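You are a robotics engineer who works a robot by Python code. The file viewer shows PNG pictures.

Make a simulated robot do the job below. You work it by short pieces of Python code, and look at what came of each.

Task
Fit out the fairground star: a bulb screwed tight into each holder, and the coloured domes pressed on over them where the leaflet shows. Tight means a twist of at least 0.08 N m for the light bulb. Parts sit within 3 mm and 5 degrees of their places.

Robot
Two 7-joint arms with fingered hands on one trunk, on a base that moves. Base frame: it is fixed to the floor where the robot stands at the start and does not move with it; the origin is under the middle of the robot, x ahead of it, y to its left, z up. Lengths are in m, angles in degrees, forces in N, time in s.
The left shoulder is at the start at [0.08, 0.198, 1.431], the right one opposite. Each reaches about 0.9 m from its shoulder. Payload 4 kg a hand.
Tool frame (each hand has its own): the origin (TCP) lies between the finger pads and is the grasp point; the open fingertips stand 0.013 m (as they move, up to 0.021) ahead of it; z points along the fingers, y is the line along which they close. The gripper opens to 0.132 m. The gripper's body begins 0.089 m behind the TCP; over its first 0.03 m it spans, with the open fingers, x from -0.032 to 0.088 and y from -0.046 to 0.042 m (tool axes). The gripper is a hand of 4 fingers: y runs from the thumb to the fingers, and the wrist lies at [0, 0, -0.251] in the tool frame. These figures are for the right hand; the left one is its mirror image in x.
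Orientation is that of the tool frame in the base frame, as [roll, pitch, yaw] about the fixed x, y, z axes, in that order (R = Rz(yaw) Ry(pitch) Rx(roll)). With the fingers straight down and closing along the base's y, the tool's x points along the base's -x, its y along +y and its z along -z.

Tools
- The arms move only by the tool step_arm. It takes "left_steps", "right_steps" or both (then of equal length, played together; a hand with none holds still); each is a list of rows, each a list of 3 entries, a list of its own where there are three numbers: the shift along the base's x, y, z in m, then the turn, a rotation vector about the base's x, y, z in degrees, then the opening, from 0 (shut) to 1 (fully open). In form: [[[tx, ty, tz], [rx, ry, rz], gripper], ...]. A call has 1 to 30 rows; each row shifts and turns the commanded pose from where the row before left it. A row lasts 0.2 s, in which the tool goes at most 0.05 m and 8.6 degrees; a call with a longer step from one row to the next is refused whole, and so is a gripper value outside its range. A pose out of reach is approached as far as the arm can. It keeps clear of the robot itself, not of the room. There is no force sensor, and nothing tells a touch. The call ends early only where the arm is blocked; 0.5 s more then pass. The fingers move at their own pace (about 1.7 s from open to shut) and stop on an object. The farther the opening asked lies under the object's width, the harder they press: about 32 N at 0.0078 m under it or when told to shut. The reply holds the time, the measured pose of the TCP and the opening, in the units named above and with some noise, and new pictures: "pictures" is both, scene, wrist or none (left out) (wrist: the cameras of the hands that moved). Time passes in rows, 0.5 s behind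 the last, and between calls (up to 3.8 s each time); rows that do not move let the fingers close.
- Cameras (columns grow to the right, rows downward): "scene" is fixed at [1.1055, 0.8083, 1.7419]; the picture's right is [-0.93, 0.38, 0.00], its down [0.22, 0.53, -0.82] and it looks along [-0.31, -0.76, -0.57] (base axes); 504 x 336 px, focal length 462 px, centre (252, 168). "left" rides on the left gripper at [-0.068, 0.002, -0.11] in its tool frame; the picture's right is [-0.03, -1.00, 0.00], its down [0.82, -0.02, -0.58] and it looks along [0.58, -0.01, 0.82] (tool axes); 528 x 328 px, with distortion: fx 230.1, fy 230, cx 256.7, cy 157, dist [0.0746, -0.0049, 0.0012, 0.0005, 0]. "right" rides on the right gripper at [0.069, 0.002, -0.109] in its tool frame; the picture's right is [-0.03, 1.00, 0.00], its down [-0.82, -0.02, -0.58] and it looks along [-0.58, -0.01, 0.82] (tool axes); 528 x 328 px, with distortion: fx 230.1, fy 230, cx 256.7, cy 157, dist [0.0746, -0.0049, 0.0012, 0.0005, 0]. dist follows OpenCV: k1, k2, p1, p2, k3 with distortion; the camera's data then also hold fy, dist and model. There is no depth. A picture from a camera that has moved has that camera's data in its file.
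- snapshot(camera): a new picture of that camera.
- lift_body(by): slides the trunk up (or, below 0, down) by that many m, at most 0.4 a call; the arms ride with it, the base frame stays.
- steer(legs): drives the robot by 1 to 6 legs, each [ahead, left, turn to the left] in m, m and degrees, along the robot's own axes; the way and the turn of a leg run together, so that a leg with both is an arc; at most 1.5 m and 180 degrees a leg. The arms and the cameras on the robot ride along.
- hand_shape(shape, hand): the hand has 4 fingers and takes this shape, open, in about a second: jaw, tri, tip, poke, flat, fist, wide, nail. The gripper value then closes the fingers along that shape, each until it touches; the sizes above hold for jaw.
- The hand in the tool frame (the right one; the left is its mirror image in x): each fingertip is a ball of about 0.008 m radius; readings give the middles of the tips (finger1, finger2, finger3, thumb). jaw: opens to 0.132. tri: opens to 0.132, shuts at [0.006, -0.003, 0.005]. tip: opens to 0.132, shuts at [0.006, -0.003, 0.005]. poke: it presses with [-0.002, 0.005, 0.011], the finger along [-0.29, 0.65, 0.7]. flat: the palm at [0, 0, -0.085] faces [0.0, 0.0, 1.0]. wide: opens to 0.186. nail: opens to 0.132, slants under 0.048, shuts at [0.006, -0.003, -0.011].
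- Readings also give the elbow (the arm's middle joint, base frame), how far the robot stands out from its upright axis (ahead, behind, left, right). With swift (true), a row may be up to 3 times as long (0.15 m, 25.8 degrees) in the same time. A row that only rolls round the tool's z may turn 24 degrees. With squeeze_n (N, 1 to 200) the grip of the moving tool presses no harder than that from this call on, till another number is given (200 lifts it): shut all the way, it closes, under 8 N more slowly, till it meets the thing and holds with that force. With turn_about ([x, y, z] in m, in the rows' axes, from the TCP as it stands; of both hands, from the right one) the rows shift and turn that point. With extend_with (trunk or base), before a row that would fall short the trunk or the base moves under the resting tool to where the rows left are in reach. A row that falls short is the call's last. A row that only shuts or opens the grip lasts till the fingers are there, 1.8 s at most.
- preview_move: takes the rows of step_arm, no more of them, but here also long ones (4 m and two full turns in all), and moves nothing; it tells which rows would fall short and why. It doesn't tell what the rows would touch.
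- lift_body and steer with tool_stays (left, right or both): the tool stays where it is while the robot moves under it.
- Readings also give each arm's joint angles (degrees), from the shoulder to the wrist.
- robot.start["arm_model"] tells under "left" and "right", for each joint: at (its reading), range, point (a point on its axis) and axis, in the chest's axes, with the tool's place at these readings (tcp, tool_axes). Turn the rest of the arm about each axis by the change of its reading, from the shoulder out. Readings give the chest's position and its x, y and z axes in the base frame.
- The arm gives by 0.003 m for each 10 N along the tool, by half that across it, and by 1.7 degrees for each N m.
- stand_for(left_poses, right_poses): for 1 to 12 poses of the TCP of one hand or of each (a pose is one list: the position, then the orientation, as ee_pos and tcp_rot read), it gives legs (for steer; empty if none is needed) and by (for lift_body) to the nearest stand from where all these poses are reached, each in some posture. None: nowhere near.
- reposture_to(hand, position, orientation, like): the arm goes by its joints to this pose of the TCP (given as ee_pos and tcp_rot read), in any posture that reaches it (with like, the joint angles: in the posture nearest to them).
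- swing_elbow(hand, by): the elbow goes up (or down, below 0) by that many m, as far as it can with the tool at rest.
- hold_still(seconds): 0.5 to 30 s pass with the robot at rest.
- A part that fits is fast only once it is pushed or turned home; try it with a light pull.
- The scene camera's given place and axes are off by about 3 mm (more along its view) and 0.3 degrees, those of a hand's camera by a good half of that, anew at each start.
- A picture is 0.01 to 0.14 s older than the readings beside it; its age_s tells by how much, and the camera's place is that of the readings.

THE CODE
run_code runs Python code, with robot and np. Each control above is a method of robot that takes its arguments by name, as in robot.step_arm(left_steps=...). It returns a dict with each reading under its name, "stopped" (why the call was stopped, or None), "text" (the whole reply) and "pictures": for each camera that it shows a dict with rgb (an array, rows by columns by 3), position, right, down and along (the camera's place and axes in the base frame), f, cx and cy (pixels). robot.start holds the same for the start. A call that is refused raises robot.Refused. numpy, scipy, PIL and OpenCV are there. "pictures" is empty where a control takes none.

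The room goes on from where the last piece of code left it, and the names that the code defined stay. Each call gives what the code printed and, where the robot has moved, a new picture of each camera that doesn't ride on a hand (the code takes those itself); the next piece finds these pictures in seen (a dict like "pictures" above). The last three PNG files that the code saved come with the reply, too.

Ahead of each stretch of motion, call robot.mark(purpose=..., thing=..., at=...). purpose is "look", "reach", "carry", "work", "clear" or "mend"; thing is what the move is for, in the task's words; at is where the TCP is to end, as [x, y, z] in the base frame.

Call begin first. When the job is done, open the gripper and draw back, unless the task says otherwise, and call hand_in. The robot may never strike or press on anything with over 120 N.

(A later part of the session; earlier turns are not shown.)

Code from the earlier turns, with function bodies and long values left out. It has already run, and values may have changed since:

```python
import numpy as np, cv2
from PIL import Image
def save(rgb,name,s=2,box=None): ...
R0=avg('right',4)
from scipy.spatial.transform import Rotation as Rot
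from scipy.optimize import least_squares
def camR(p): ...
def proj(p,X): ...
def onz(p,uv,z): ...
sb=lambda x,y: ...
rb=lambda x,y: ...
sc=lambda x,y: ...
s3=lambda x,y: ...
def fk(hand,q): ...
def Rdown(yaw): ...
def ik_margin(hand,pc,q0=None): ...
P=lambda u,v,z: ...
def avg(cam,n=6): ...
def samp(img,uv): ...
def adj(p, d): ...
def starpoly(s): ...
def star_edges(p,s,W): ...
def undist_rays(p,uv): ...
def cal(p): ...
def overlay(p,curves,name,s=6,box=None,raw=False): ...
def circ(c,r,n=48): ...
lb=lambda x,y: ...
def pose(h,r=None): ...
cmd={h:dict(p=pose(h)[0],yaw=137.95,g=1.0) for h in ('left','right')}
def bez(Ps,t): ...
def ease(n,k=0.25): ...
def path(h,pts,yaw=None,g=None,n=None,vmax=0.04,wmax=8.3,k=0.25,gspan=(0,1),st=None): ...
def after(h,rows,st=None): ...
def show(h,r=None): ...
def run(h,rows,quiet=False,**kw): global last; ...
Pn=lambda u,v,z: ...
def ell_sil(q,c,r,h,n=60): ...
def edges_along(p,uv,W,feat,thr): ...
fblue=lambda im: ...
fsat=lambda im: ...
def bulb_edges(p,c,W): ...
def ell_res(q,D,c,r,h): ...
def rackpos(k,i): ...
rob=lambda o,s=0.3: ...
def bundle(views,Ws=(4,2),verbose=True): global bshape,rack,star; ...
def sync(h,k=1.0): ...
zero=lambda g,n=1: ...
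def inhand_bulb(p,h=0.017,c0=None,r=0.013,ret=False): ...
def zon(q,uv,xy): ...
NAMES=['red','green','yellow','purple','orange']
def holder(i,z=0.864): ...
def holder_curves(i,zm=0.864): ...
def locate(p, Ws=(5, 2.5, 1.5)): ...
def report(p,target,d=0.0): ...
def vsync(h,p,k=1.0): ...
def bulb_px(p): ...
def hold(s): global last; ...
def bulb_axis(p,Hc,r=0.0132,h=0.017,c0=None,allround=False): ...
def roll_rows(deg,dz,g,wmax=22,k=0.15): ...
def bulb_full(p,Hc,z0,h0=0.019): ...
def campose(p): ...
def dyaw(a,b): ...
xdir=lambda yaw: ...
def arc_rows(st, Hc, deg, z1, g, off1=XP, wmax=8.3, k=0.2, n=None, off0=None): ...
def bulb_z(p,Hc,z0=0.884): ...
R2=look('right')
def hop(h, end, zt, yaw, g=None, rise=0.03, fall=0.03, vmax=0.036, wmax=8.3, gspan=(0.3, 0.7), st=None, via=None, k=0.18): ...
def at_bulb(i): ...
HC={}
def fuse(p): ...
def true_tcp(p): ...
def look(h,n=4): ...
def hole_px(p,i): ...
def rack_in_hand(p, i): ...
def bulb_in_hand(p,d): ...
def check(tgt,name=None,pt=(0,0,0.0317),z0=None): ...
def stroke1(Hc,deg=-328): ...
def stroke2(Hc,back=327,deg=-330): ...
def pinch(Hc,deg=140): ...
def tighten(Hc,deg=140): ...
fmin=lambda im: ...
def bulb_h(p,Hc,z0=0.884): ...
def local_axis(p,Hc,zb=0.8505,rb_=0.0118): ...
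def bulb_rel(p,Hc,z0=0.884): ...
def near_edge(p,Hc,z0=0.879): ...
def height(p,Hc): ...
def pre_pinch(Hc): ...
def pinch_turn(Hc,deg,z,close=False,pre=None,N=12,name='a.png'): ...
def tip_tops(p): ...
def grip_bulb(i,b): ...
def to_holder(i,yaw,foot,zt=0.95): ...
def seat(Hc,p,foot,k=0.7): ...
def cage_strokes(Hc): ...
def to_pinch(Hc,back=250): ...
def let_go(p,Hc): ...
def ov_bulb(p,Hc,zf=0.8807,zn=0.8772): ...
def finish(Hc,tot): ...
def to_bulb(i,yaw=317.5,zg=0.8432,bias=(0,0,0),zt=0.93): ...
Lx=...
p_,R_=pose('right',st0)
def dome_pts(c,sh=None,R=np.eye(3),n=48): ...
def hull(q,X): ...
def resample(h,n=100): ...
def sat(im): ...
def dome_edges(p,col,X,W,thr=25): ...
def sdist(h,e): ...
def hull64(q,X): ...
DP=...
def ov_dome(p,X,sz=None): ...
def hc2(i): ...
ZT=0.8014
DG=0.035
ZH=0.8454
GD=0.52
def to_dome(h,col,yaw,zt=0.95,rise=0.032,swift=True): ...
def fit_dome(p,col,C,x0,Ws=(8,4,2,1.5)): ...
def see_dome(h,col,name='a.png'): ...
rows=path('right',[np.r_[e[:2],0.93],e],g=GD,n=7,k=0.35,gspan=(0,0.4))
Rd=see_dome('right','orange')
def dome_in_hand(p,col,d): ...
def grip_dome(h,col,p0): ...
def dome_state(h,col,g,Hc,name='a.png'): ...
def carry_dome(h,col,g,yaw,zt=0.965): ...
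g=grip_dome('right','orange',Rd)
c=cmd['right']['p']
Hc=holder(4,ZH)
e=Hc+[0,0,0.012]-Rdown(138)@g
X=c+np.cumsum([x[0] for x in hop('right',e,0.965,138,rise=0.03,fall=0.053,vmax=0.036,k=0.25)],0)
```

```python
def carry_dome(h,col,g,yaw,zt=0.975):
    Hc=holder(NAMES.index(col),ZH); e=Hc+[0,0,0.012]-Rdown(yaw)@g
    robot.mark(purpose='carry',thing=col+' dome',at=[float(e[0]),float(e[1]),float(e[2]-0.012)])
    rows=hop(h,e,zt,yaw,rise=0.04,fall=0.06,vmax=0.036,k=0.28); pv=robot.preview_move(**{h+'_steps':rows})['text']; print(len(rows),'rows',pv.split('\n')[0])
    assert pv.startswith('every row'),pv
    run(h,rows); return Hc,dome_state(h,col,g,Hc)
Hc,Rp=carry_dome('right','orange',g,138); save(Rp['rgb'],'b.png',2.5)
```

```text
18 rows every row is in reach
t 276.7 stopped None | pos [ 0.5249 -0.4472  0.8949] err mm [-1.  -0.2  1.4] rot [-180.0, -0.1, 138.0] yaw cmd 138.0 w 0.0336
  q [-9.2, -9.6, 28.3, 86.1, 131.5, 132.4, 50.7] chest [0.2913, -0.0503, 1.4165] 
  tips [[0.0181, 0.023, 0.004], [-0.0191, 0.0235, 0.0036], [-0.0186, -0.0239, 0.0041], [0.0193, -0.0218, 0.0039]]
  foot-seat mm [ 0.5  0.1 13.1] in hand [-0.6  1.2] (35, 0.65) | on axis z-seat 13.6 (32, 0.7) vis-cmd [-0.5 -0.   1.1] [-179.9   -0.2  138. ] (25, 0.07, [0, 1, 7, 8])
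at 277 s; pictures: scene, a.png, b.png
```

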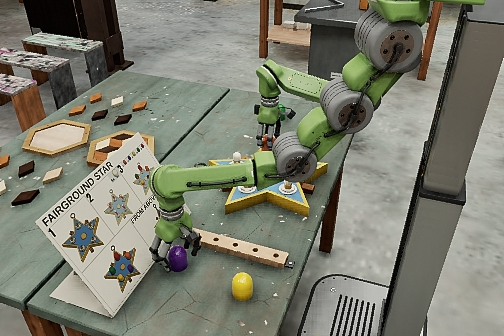

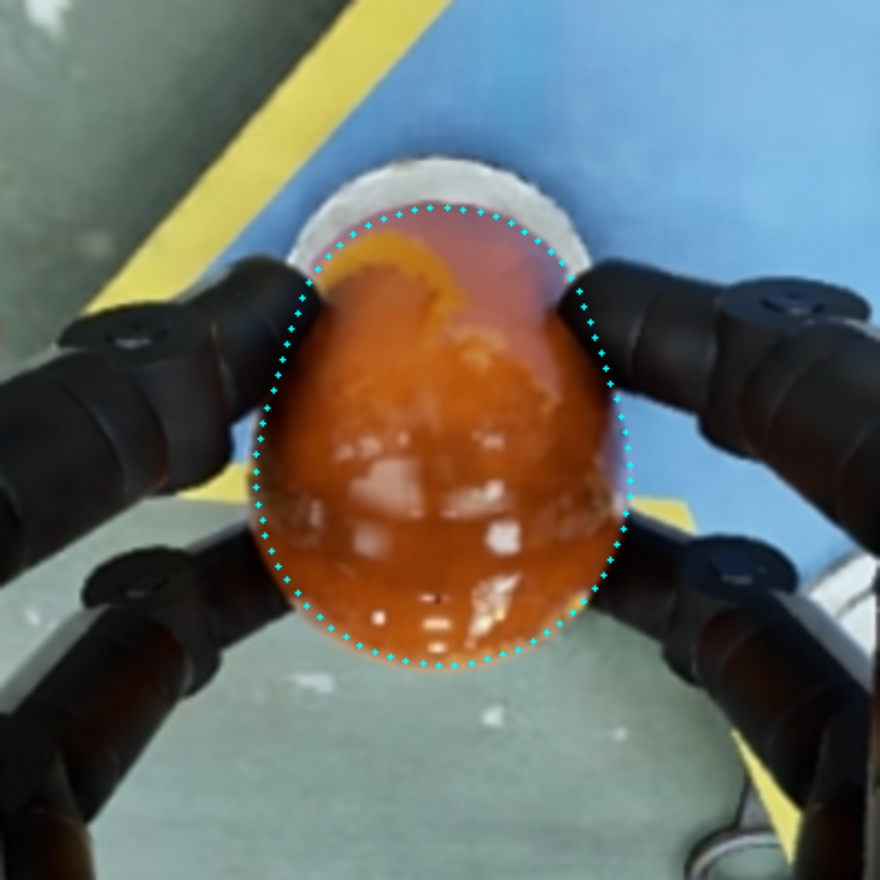

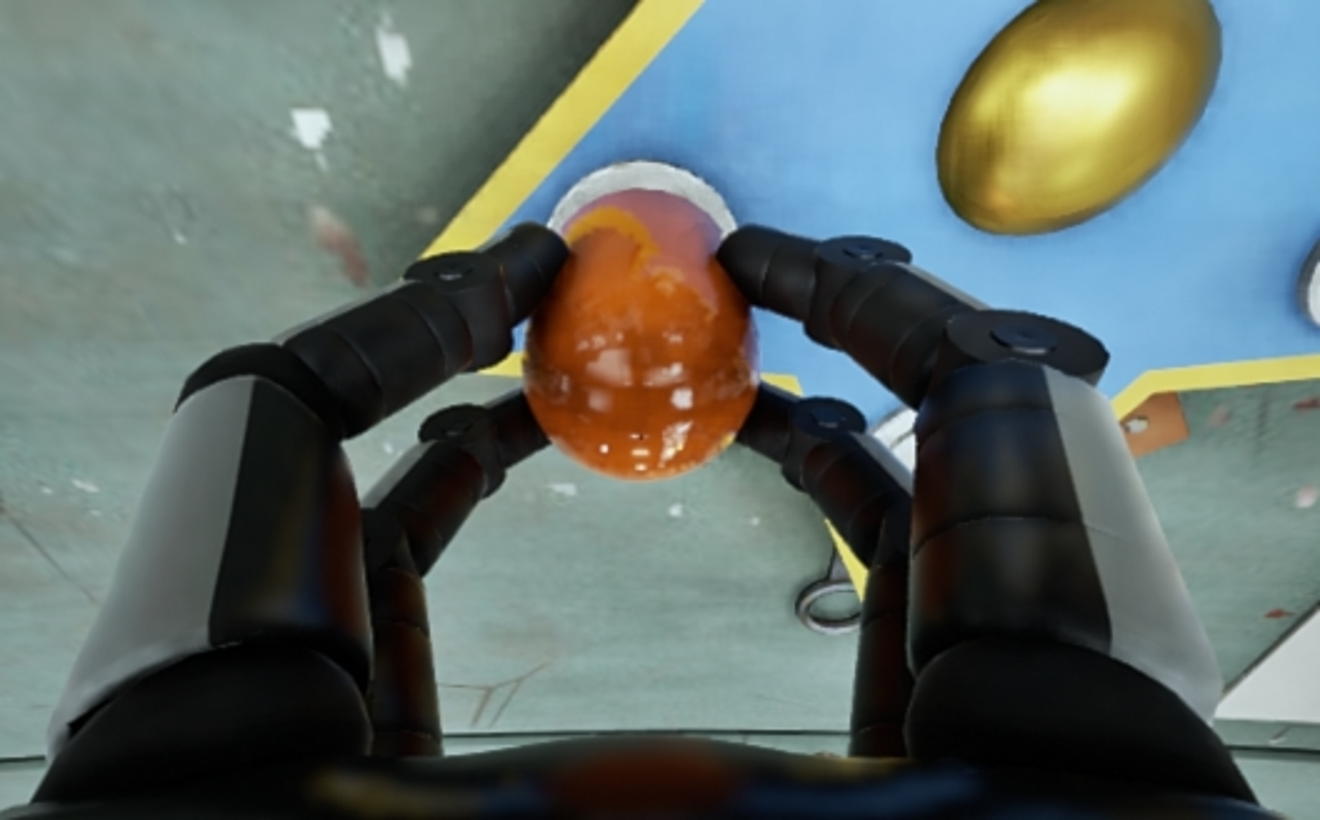

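```python
def rim_fit(p,Hc,z,r=0.0257,ch=1):
    # centre of the dome's lower rim, taken at height z
    q=cal(p); o=q['position']; a0=np.arctan2(*(o-Hc)[[1,0]]); an=a0+np.linspace(-0.85,0.85,41); x=Hc[:2].copy(); F=p['rgb'].min(-1)
    for W in (4,2,1.5):
        X=np.stack([x[0]+r*np.cos(an),x[1]+r*np.sin(an),np.full(41,z)],1); uv=proj(q,X); n=proj(q,X+0.001*np.stack([np.cos(an),np.sin(an),0*an],1))-uv; n/=np.linalg.norm(n,axis=1)[:,None]
        ss=np.arange(-W-1,W+1.01,0.1); pts=[]
        for a,b in zip(uv,n):
            f=samp(F,a+ss[:,None]*b); gg=f[14:]-f[:-14]; j=np.argmax(gg)
            if gg[j]<15: continue
            w=np.clip(gg-0.6*gg[j],0,None); w[abs(np.arange(len(gg))-j)>10]=0; pts.append(onz(q,a+b*(ss[7:-7]*w).sum()/w.sum(),z)[:2])
        pts=np.array(pts); x=least_squares(lambda x:(np.linalg.norm(pts-x,axis=1)-r)*1000,x,x_scale=1e-3,loss='soft_l1',f_scale=0.2).x
    return x
def top_px(p):
    v=[]
    for x in range(250,264):
        col=p['rgb'][175:205,x]; f=sat(col); gg=f[:-1]-f[1:]; j=np.argmax(gg); w=np.clip(gg,0,None); w[abs(np.arange(len(gg))-j)>1]=0; v.append(176+(np.arange(len(gg))*w).sum()/w.sum())
    return round(float(np.median(v)),2)
def dome_rep(h,g,Hc,name='a.png'):
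    p=look(h); locate(p); t,R=true_tcp(p); z=t[2]-g[2]; x=rim_fit(p,Hc,max(z,ZH)); p['rim']=x
    print('  foot z-seat %.1f (reading %.1f)'%((z-ZH)*1000,(p['tcp'][2]-g[2]-ZH)*1000),'rim-axis',((x-Hc[:2])*1000).round(1),'top px',top_px(p),'vis-cmd',((t-cmd[h]['p'])*1000).round(1),p.get('fit'))
    save(p['rgb'],name,6,(150,50,360,210)); return p
t,R=true_tcp(Rp); x=rim_fit(Rp,Hc,t[2]-g[2]); print((x-Hc[:2])*1000,top_px(Rp))
def press(h,g,Hc,p,over=0.003):
    t,R=true_tcp(p); x=rim_fit(p,Hc,t[2]-g[2]); d=np.r_[0.7*(Hc[:2]-x),0]; vsync(h,p,0.7)
    if np.linalg.norm(d)<0.0005: d*=0
    dz=ZH+g[2]-over-cmd[h]['p'][2]
    robot.mark(purpose='work',thing='dome',at=[float(Hc[0]),float(Hc[1]),float(ZH+g[2])])
    fr=[0.15,0.22,0.22,0.2,0.13,0.08]; rows=[[list(map(float,(d if i==0 else 0*d)+[0,0,dz*f])),[0.,0.,0.],0.0] for i,f in enumerate(fr)]
    run(h,rows); return dome_rep(h,g,Hc)
Rq=press('right',g,Hc,Rp)
```

```text
[-0.3668 -0.0511] 191.95
t 278.4 stopped None | pos [ 0.5268 -0.4461  0.8812] err mm [1.3 1.  2.7] rot [180.0, 0.0, 137.9] yaw cmd 138.0 w 0.0336
  q [-9.2, -8.7, 25.9, 85.4, 134.1, 128.4, 53.2] chest [0.2911, -0.05, 1.4165] 
  tips [[0.0181, 0.023, 0.004], [-0.0191, 0.0235, 0.0036], [-0.0186, -0.0239, 0.0041], [0.0195, -0.0217, 0.0043]]
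  foot z-seat -1.2 (reading -0.3) rim-axis [-0.   0.2] top px 191.94 vis-cmd [0.2 0.1 1.8] (23, 0.08, [0, 1, 7, 8])
at 278 s; pictures: scene, a.png
```

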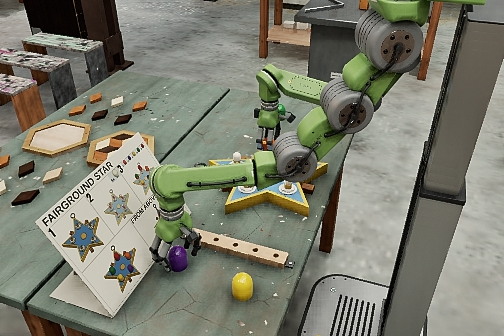

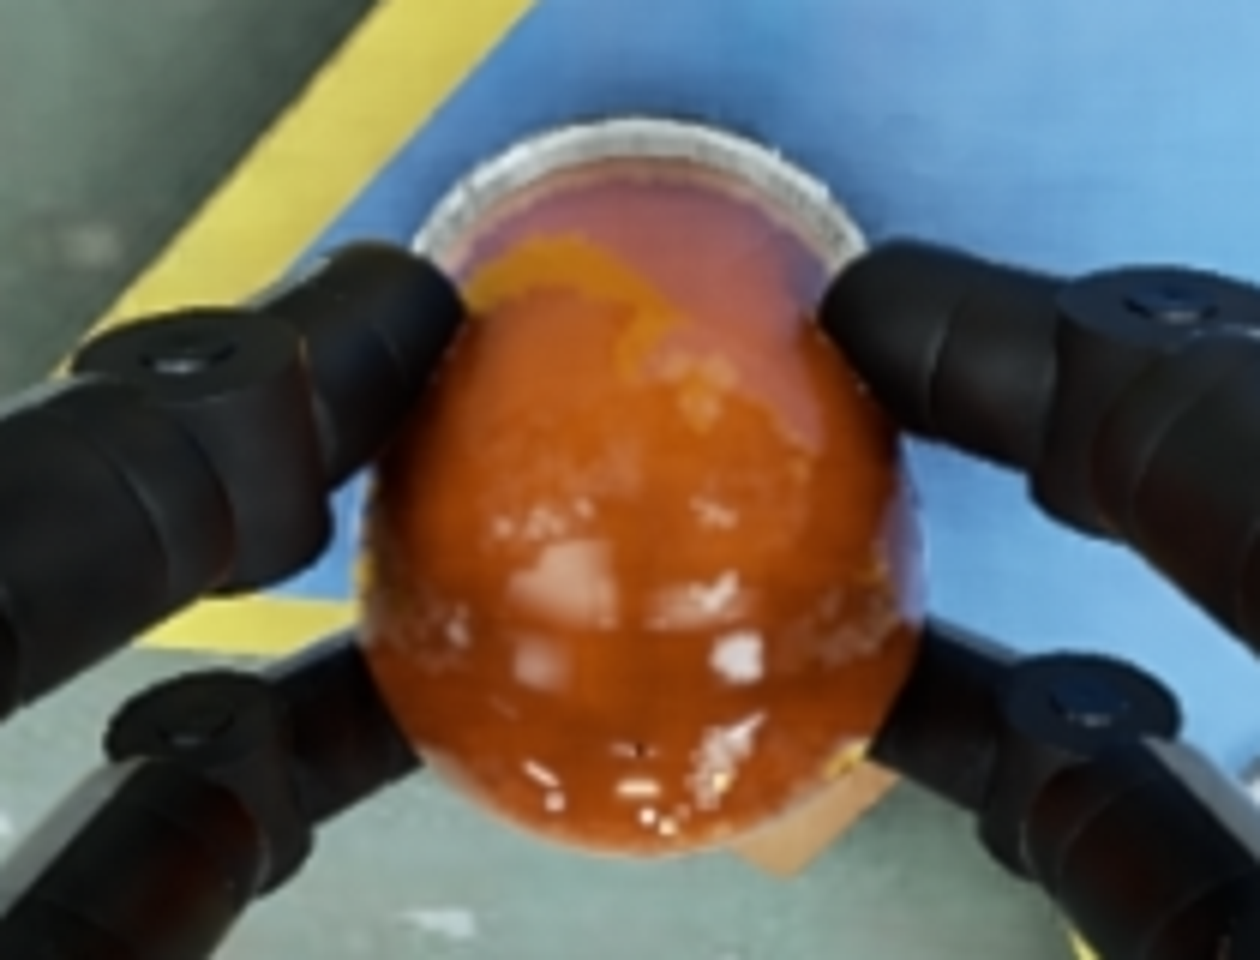

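```python
run('right',[[[0,0,-0.002],[0,0,0],0.0],[[0,0,-0.002],[0,0,0],0.0],[[0,0,-0.001],[0,0,0],0.0]])
Rr=dome_rep('right',g,Hc)
S10=avg('scene',6); save(S10['rgb'],'b.png',16,(240,115,300,175))
```

```text
t 279.5 stopped None | pos [ 0.5268 -0.4461  0.8808] err mm [1.3 1.  7.3] rot [-179.9, 0.2, 138.0] yaw cmd 138.0 w 0.0335
  q [-9.2, -8.5, 25.6, 85.2, 134.4, 127.9, 53.5] chest [0.2906, -0.0471, 1.4174] 
  tips [[0.0181, 0.023, 0.004], [-0.0191, 0.0235, 0.0036], [-0.0186, -0.0239, 0.0041], [0.0195, -0.0217, 0.0043]]
  foot z-seat -1.5 (reading -0.7) rim-axis [-0.   0.3] top px 192.83 vis-cmd [0.3 0.3 6.5] (23, 0.09, [0, 1, 7, 8])
at 279 s; pictures: scene, a.png, b.png
```

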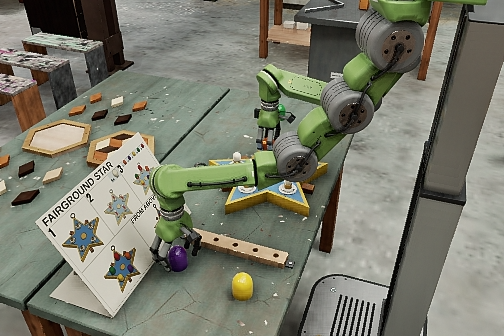

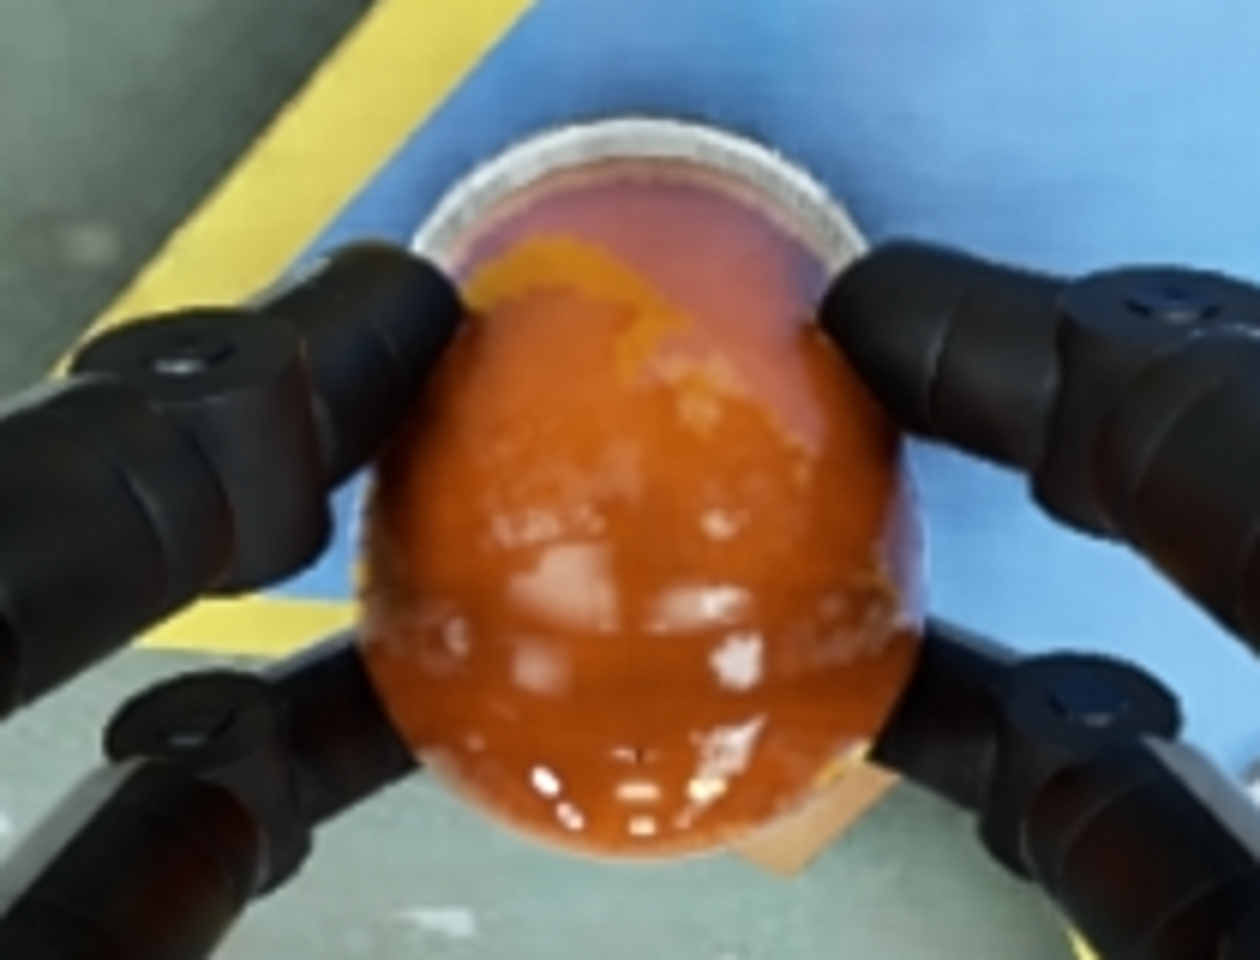

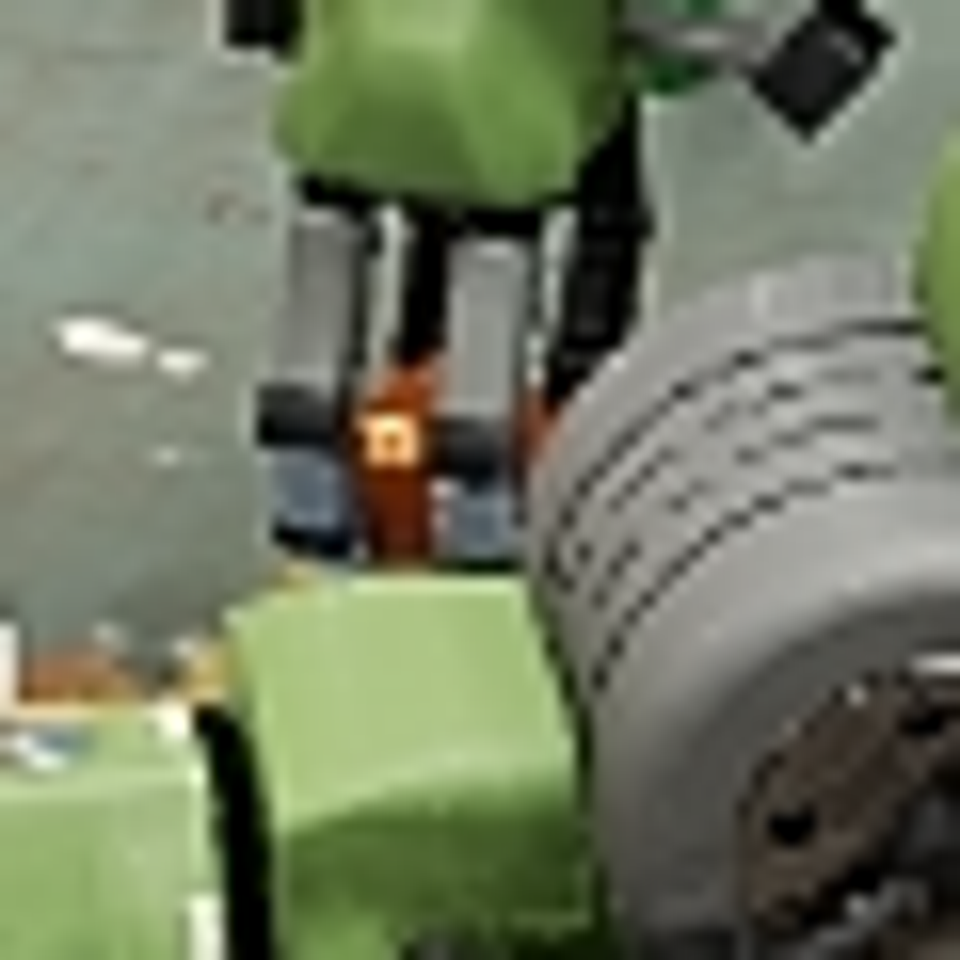

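```python
run('right',[[[0,0,0.004],[0,0,0],0.0],[[0,0,0.003],[0,0,0],0.0],[[0,0,0.0018],[0,0,0],0.0]])
Rs=dome_rep('right',g,Hc)
```

```text
t 280.6 stopped None | pos [ 0.5268 -0.4462  0.8814] err mm [ 1.3  0.9 -0.9] rot [-179.9, 0.0, 138.2] yaw cmd 138.0 w 0.0341
  q [-9.2, -8.8, 26.1, 85.4, 133.9, 128.7, 53.0] chest [0.2939, -0.0502, 1.4171] 
  tips [[0.0181, 0.023, 0.004], [-0.0191, 0.0235, 0.0036], [-0.0186, -0.0239, 0.0041], [0.0195, -0.0217, 0.0043]]
  foot z-seat -0.8 (reading -0.1) rim-axis [-1.7 -1.9] top px 191.88 vis-cmd [ 0.2 -0.1 -1.6] (23, 0.1, [0, 1, 7, 8])
at 281 s; pictures: scene, a.png
```

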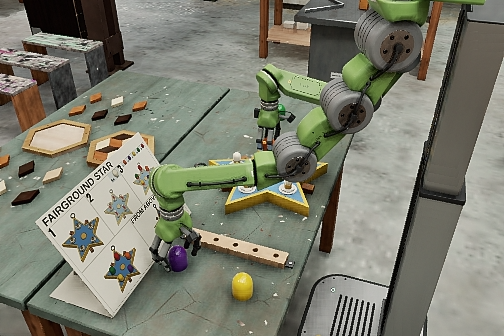

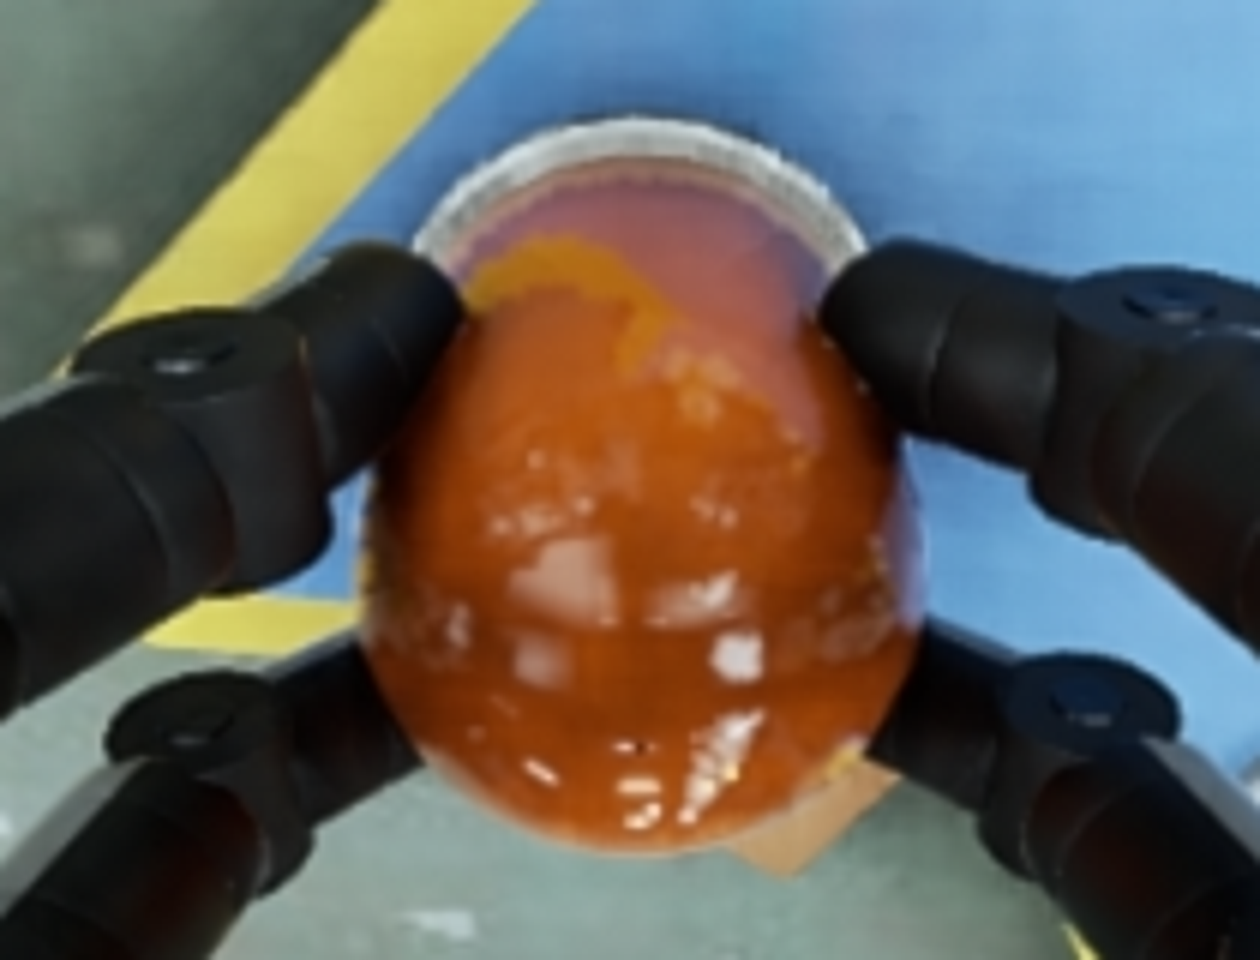

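```python
def open_dome(h):
    c=cmd[h]['p']; robot.mark(purpose='clear',thing='dome',at=[float(c[0]),float(c[1]),0.93])
    run(h,zero(GD),quiet=True)
open_dome('right')
Ro=look('right'); locate(Ro)
Rd=to_dome('right','green',138,zt=0.955,rise=0.046,swift=False)
robot.mark(purpose='reach',thing='purple dome',at=[float(v) for v in cmd['left']['p']])
Ld=see_dome('left','purple','c.png')
gl=grip_dome('left','purple',Ld)
```

```text
17 rows every row is in reach
t 286.9 stopped None | pos [ 0.3436 -0.7453  0.8349] err mm [ 1.  -0.2 -1.5] rot [180.0, 0.0, 138.1] yaw cmd 138.0 w 0.0682
  q [34.0, 29.3, 7.9, 44.9, 149.8, 98.6, 25.8] chest [0.292, -0.0507, 1.4251] 
  tips [[0.0179, 0.042, 0.0054], [-0.018, 0.0417, 0.005], [-0.018, -0.0418, 0.0045], [0.0179, -0.043, 0.0048]]
  dome foot in hand [ 1.8 -1.5 33.4] vs model [-1.4 -0.3] 38 0.5 tcp-cmd [ 1.  -0.4 -1.6]
  dome foot in hand [-0.7 -0.4 34.5] vs model [ 0.1 -0.2] 59 0.27 tcp-cmd [-0.  -0.7 -0.5]
t 289.0 stopped None | pos [ 0.9537 -0.0872  0.8355] err mm [ 0.6 -0.1 -0.9] rot [179.9, -0.4, -69.4] yaw cmd -70.0 w 0.0335
  q [26.7, 25.6, 2.9, 58.2, 147.7, 104.4, 2.9] chest [0.292, -0.0506, 1.4251] 
  tips [[-0.0179, 0.0246, 0.0047], [0.0179, 0.0238, 0.0044], [0.0179, -0.0249, 0.0052], [-0.0195, -0.0224, 0.005]]
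  in hand [0.1 0.5] d 34.5 38 0.27
at 289 s; pictures: scene, a.png, c.png, b.png
```

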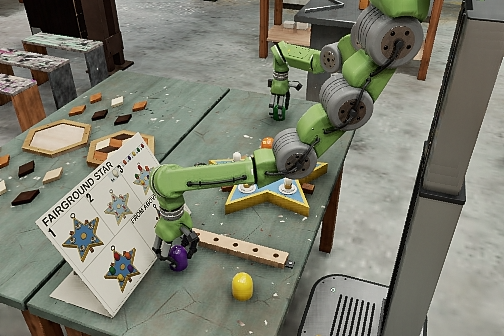

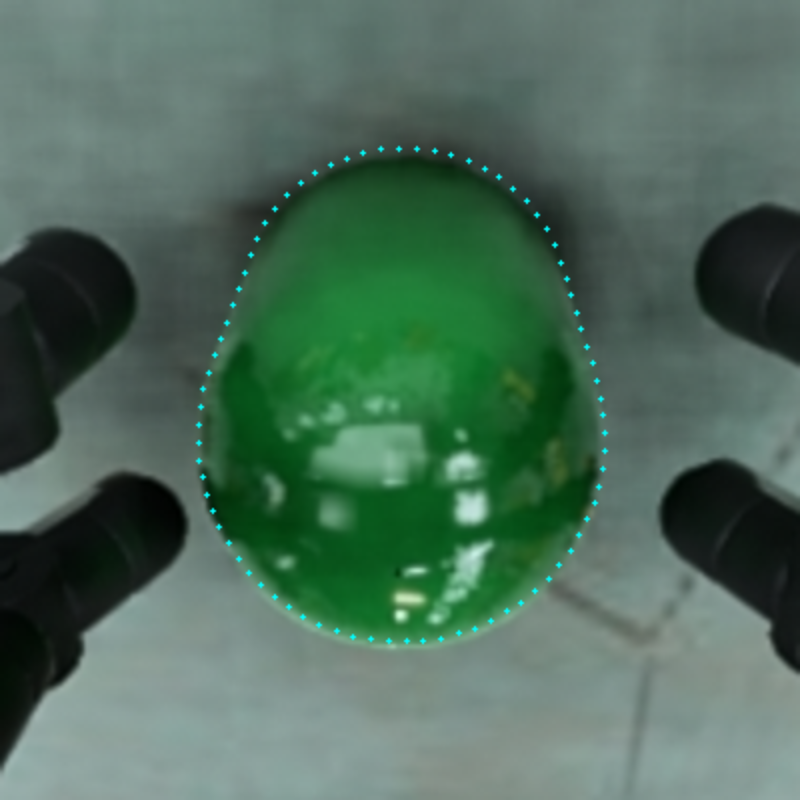

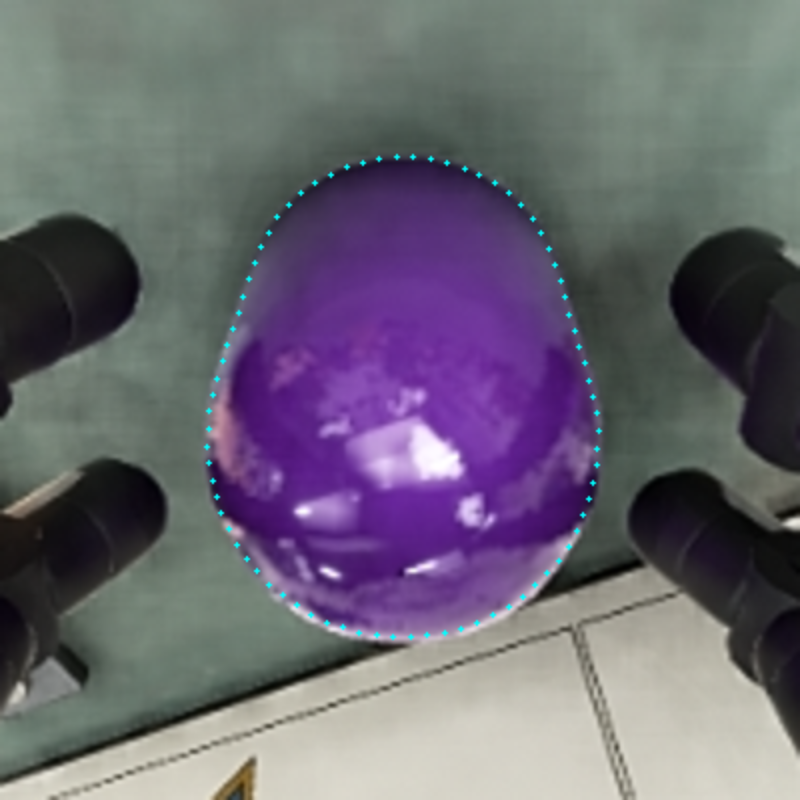

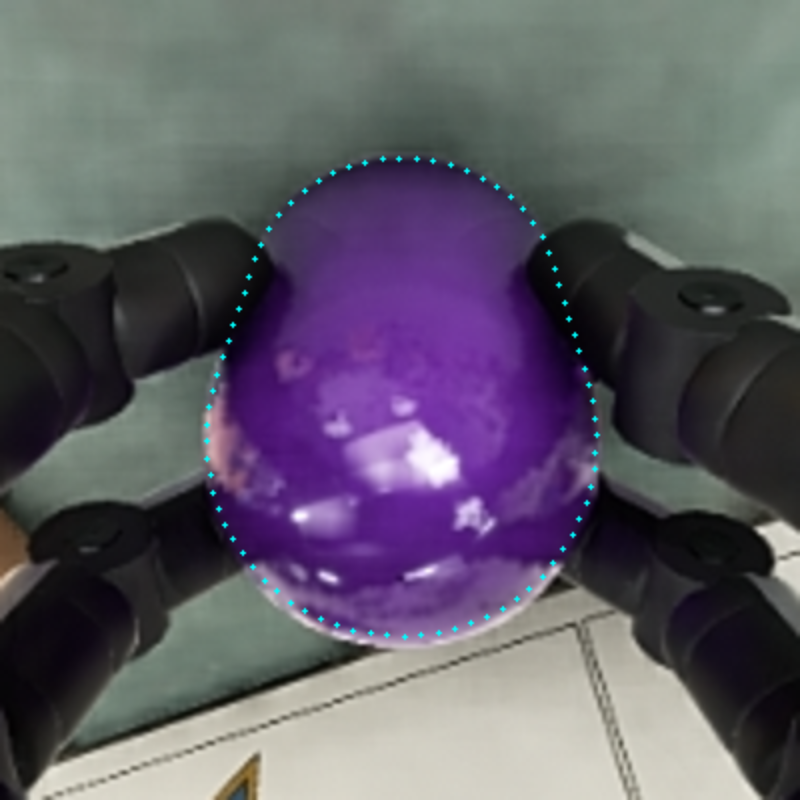

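```python
Hc,Lp=carry_dome('left','purple',gl,290)
t,R=true_tcp(Lp); print('rim-axis',(rim_fit(Lp,Hc,t[2]-gl[2])-Hc[:2])*1000,top_px(Lp))
```

```text
28 rows every row is in reach
t 295.9 stopped None | pos [ 0.4611 -0.3317  0.8917] err mm [-0.8 -0.1 -0.2] rot [179.9, -0.2, -69.4] yaw cmd -70.0 w 0.0322
  q [-51.3, -3.1, 17.8, 88.9, 133.0, 129.8, 66.9] chest [0.2912, -0.0519, 1.4294] 
  tips [[-0.0179, 0.0246, 0.0047], [0.0183, 0.0244, 0.0044], [0.0179, -0.0239, 0.0053], [-0.0195, -0.0224, 0.005]]
  foot-seat mm [-0.4  0.2 11.6] in hand [0.3 0.2] (53, 0.34) | on axis z-seat 10.3 (53, 0.37) vis-cmd [-0.7  0.4 -0.4] [180.   -0.2 -69.5] (81, 0.1, [1, 2, 3, 4, 5, 6, 7, 8, 9])
rim-axis [-0.3333 -0.0901] 180.81
at 296 s; pictures: scene, a.png
```

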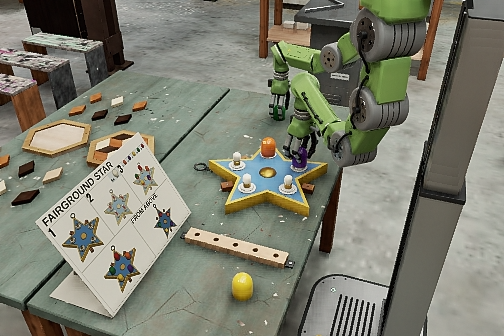

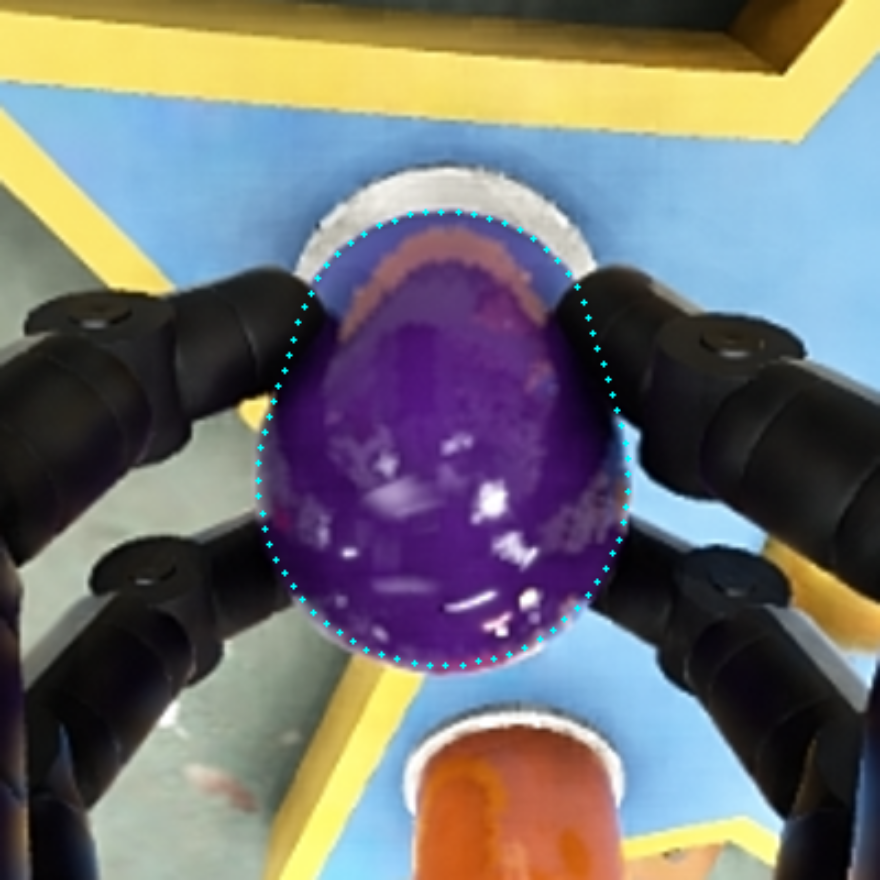

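```python
def rim_z(p,i):
    Hc=holder(i,ZH); q=cal(p); fw=(Hc-q['position']); x=rim_fit(p,Hc,ZH); u=fw[:2]/np.linalg.norm(fw[:2])
    return round(float(((x-Hc[:2])@u)*(-fw[2])/(np.linalg.norm(fw[:2])-0.0257)*1000),2), round(float(np.cross(u,x-Hc[:2]))*1000,2)
print('orange rim above the disc, sideways (mm):',rim_z(Lp,4))
def press(h,g,Hc,p,over=0.007):
    t,R=true_tcp(p); x=rim_fit(p,Hc,t[2]-g[2]); d=np.r_[0.7*(Hc[:2]-x),0]; vsync(h,p,0.7)
    if np.linalg.norm(d)<0.0005: d*=0
    assert np.linalg.norm(d)<0.002
    dz=ZH+g[2]-over-cmd[h]['p'][2]
    robot.mark(purpose='work',thing='dome',at=[float(Hc[0]),float(Hc[1]),float(ZH+g[2])])
    fr=[0.12,0.18,0.18,0.18,0.16,0.12,0.06]; rows=[[list(map(float,(d if i==0 else 0*d)+[0,0,dz*f])),[0.,0.,0.],0.0] for i,f in enumerate(fr)]
    run(h,rows,quiet=True); return dome_rep(h,g,Hc)
def tug(h,g,Hc,p):
    up=true_tcp(p)[0][2]-cmd[h]['p'][2]+0.0028
    run(h,[[[0,0,float(up*f)],[0,0,0],0.0] for f in (0.45,0.35,0.2)],quiet=True); return dome_rep(h,g,Hc,'b.png')
Lq=press('left',gl,Hc,Lp)
if true_tcp(Lq)[0][2]-gl[2]-ZH<0.0012: Lr=tug('left',gl,Hc,Lq)
```

```text
orange rim above the disc, sideways (mm): (0.64, 0.1)
  foot z-seat -1.4 (reading -1.3) rim-axis [2.  1.2] top px 185.14 vis-cmd [ 0.1 -0.3  5.6] (77, 0.12, [0, 1, 4, 5, 6, 7, 8])
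  foot z-seat -0.7 (reading -0.7) rim-axis [2.  1.5] top px 180.75 vis-cmd [ 0.1 -0.3 -2. ] (78, 0.12, [0, 1, 4, 5, 6, 7, 8])
at 299 s; pictures: scene, a.png, b.png
```

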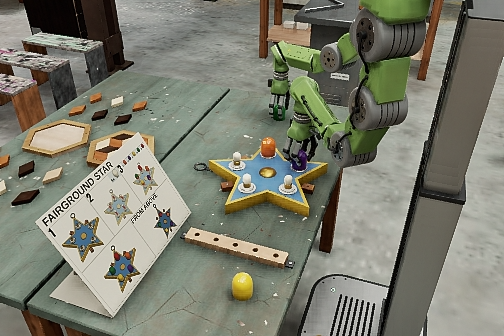

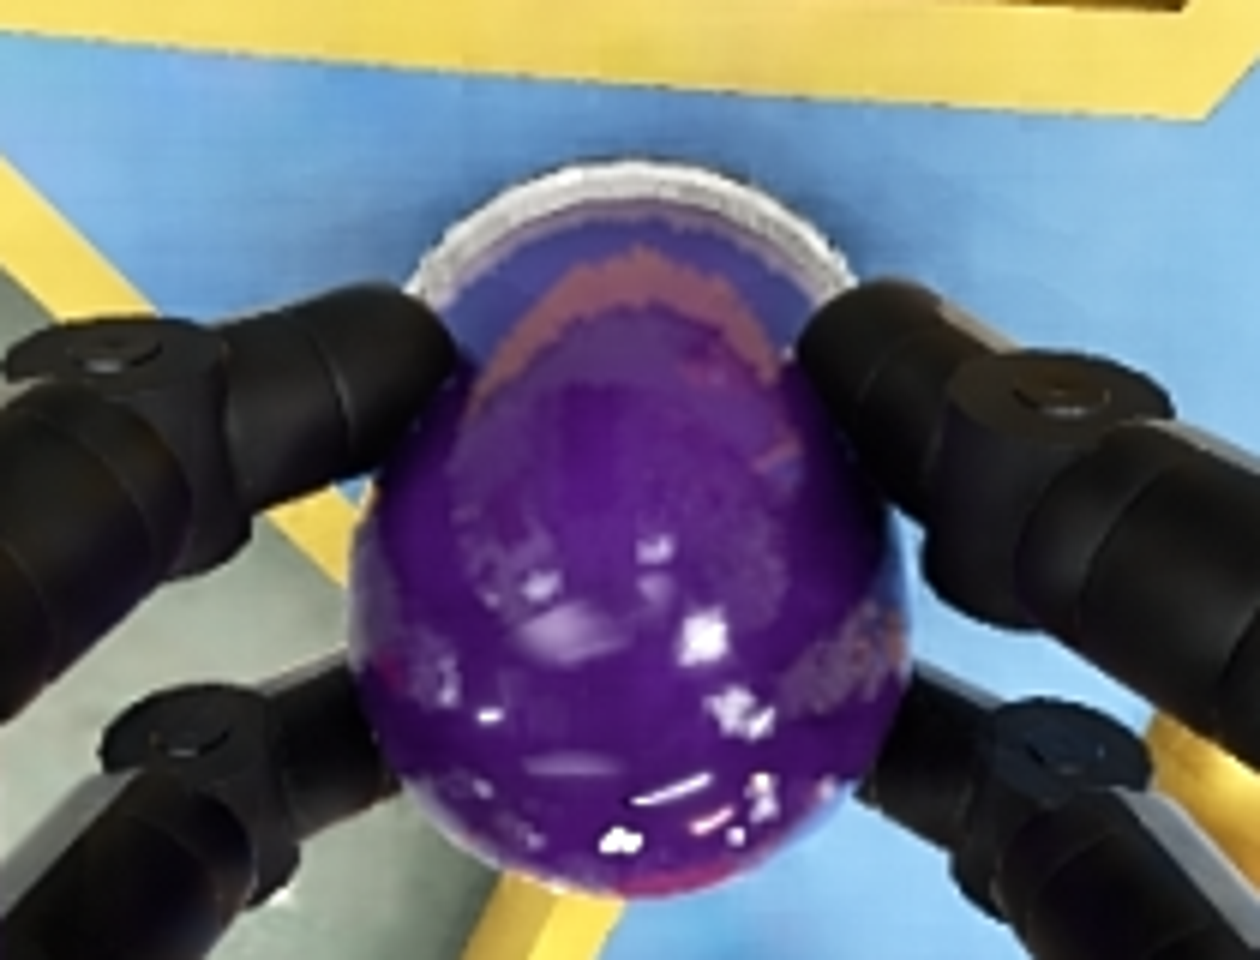

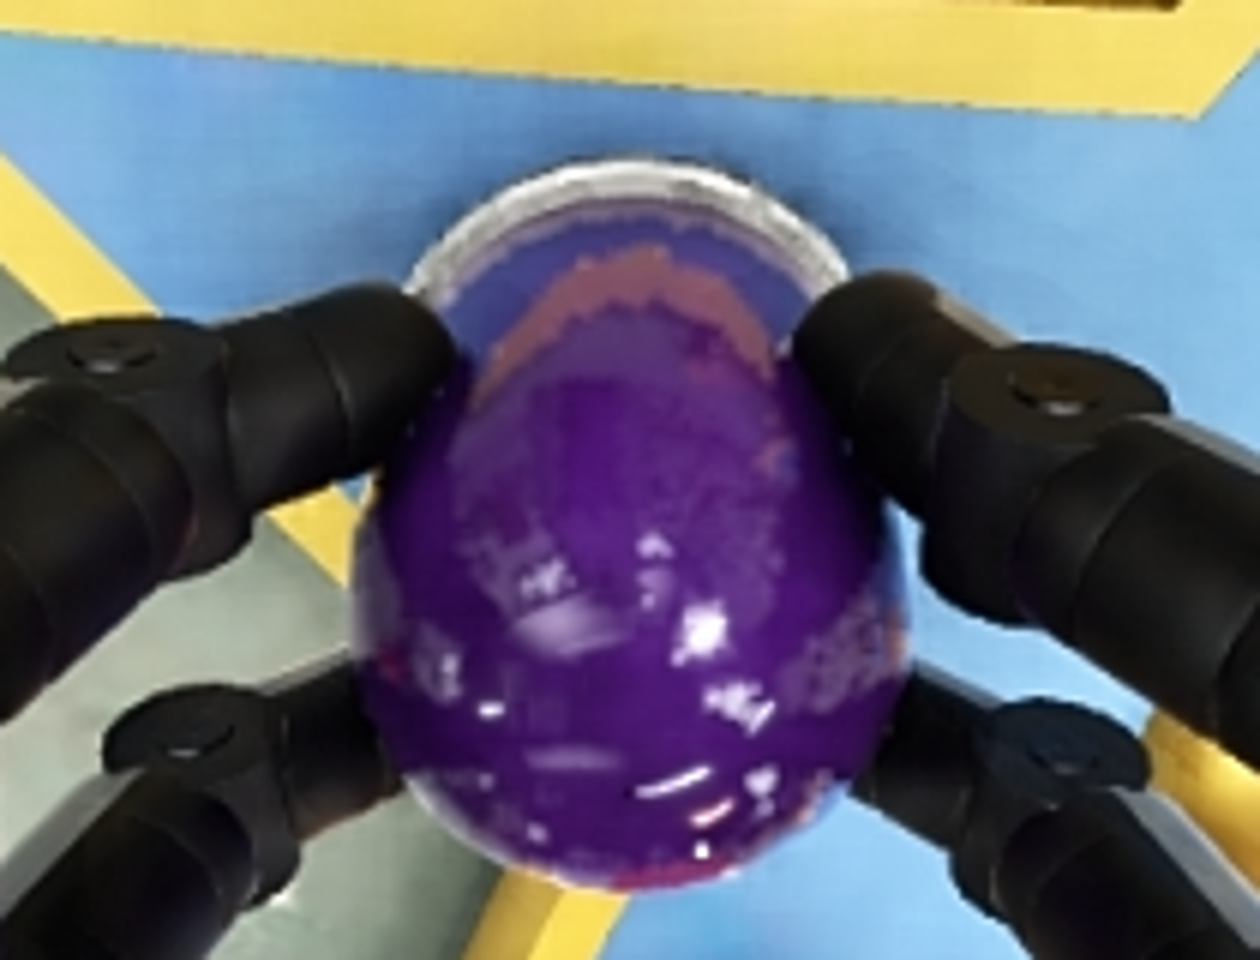

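```python
open_dome('left')
Ld=to_dome('left','yellow',290,zt=0.95,rise=0.046,swift=False)
```

```text
24 rows every row is in reach
t 305.7 stopped None | pos [0.8265 0.0715 0.8357] err mm [ 0.2  1.2 -0.7] rot [180.0, -0.2, -69.4] yaw cmd -70.0 w 0.0683
  q [46.6, -12.1, 25.5, 79.5, 143.0, 113.4, -21.4] chest [0.2907, -0.0513, 1.4276] 
  tips [[-0.0174, 0.0437, 0.0041], [0.0175, 0.0422, 0.0055], [0.0177, -0.0428, 0.005], [-0.0184, -0.0422, 0.0063]]
  dome foot in hand [-0.8  1.3 34.2] vs model [-1.4  0.3] 70 0.36 tcp-cmd [ 0.1  0.2 -0.8]
at 306 s; pictures: scene, a.png
```

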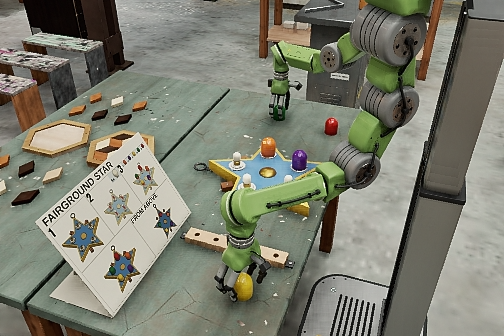

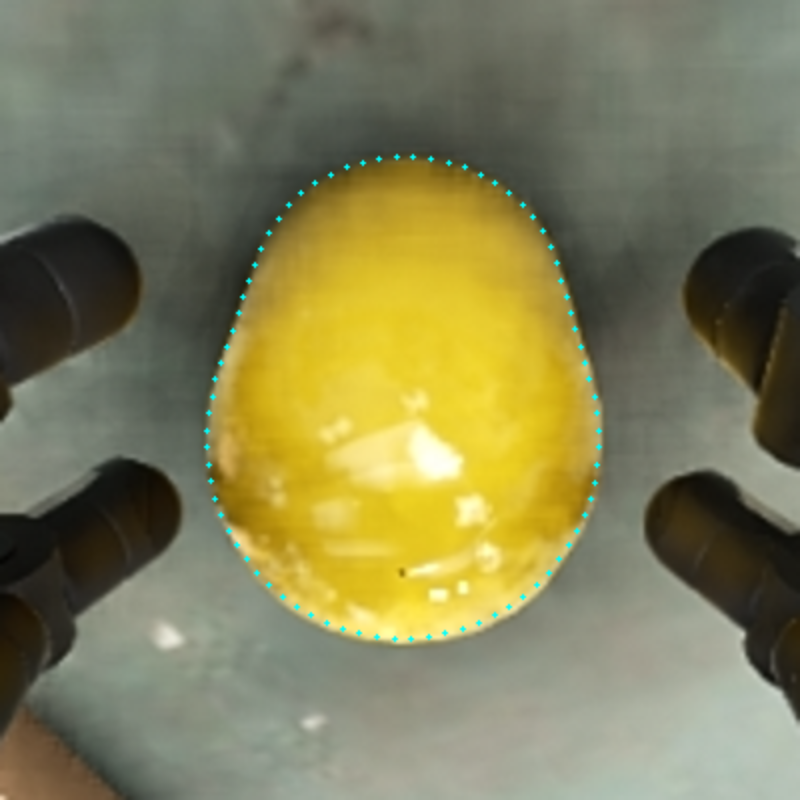

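```python
gl=grip_dome('left','yellow',Ld)
Hc,Lp=carry_dome('left','yellow',gl,290,zt=0.965)
t,R=true_tcp(Lp); print('rim-axis',(rim_fit(Lp,Hc,t[2]-gl[2])-Hc[:2])*1000); save(Lp['rgb'],'c.png',2.5)
```

```text
t 307.9 stopped None | pos [0.8265 0.0715 0.8356] err mm [ 0.2  1.2 -0.8] rot [180.0, -0.2, -69.4] yaw cmd -70.0 w 0.031
  q [46.6, -12.1, 25.5, 79.5, 143.0, 113.4, -21.4] chest [0.2908, -0.0513, 1.4276] 
  tips [[-0.0176, 0.0253, 0.0048], [0.0177, 0.0256, 0.0051], [0.0178, -0.0234, 0.0051], [-0.019, -0.0218, 0.0049]]
  in hand [-0.3  1.3] d 34.2 47 0.62
22 rows every row is in reach
t 312.6 stopped None | pos [ 0.5522 -0.2351  0.8906] err mm [ 0.1 -0.2 -1. ] rot [180.0, -0.1, -69.4] yaw cmd -70.0 w 0.0308
  q [-33.8, -17.2, 15.9, 106.3, 131.4, 132.4, 47.8] chest [0.2902, -0.052, 1.4287] 
  tips [[-0.0176, 0.0253, 0.0048], [0.0177, 0.0256, 0.0051], [0.0178, -0.0234, 0.004], [-0.019, -0.0218, 0.0049]]
  foot-seat mm [ 1.2 -0.2 11.3] in hand [-0.7  0.7] (36, 0.45) | on axis z-seat 12.1 (27, 0.59) vis-cmd [ 0.8 -0.7 -0.7] [-180.    -0.1  -69.4] (95, 0.11, [0, 1, 2, 3, 4, 5, 6, 8, 9])
rim-axis [ 0.6871 -0.6828]
at 313 s; pictures: scene, b.png, a.png, c.png
```

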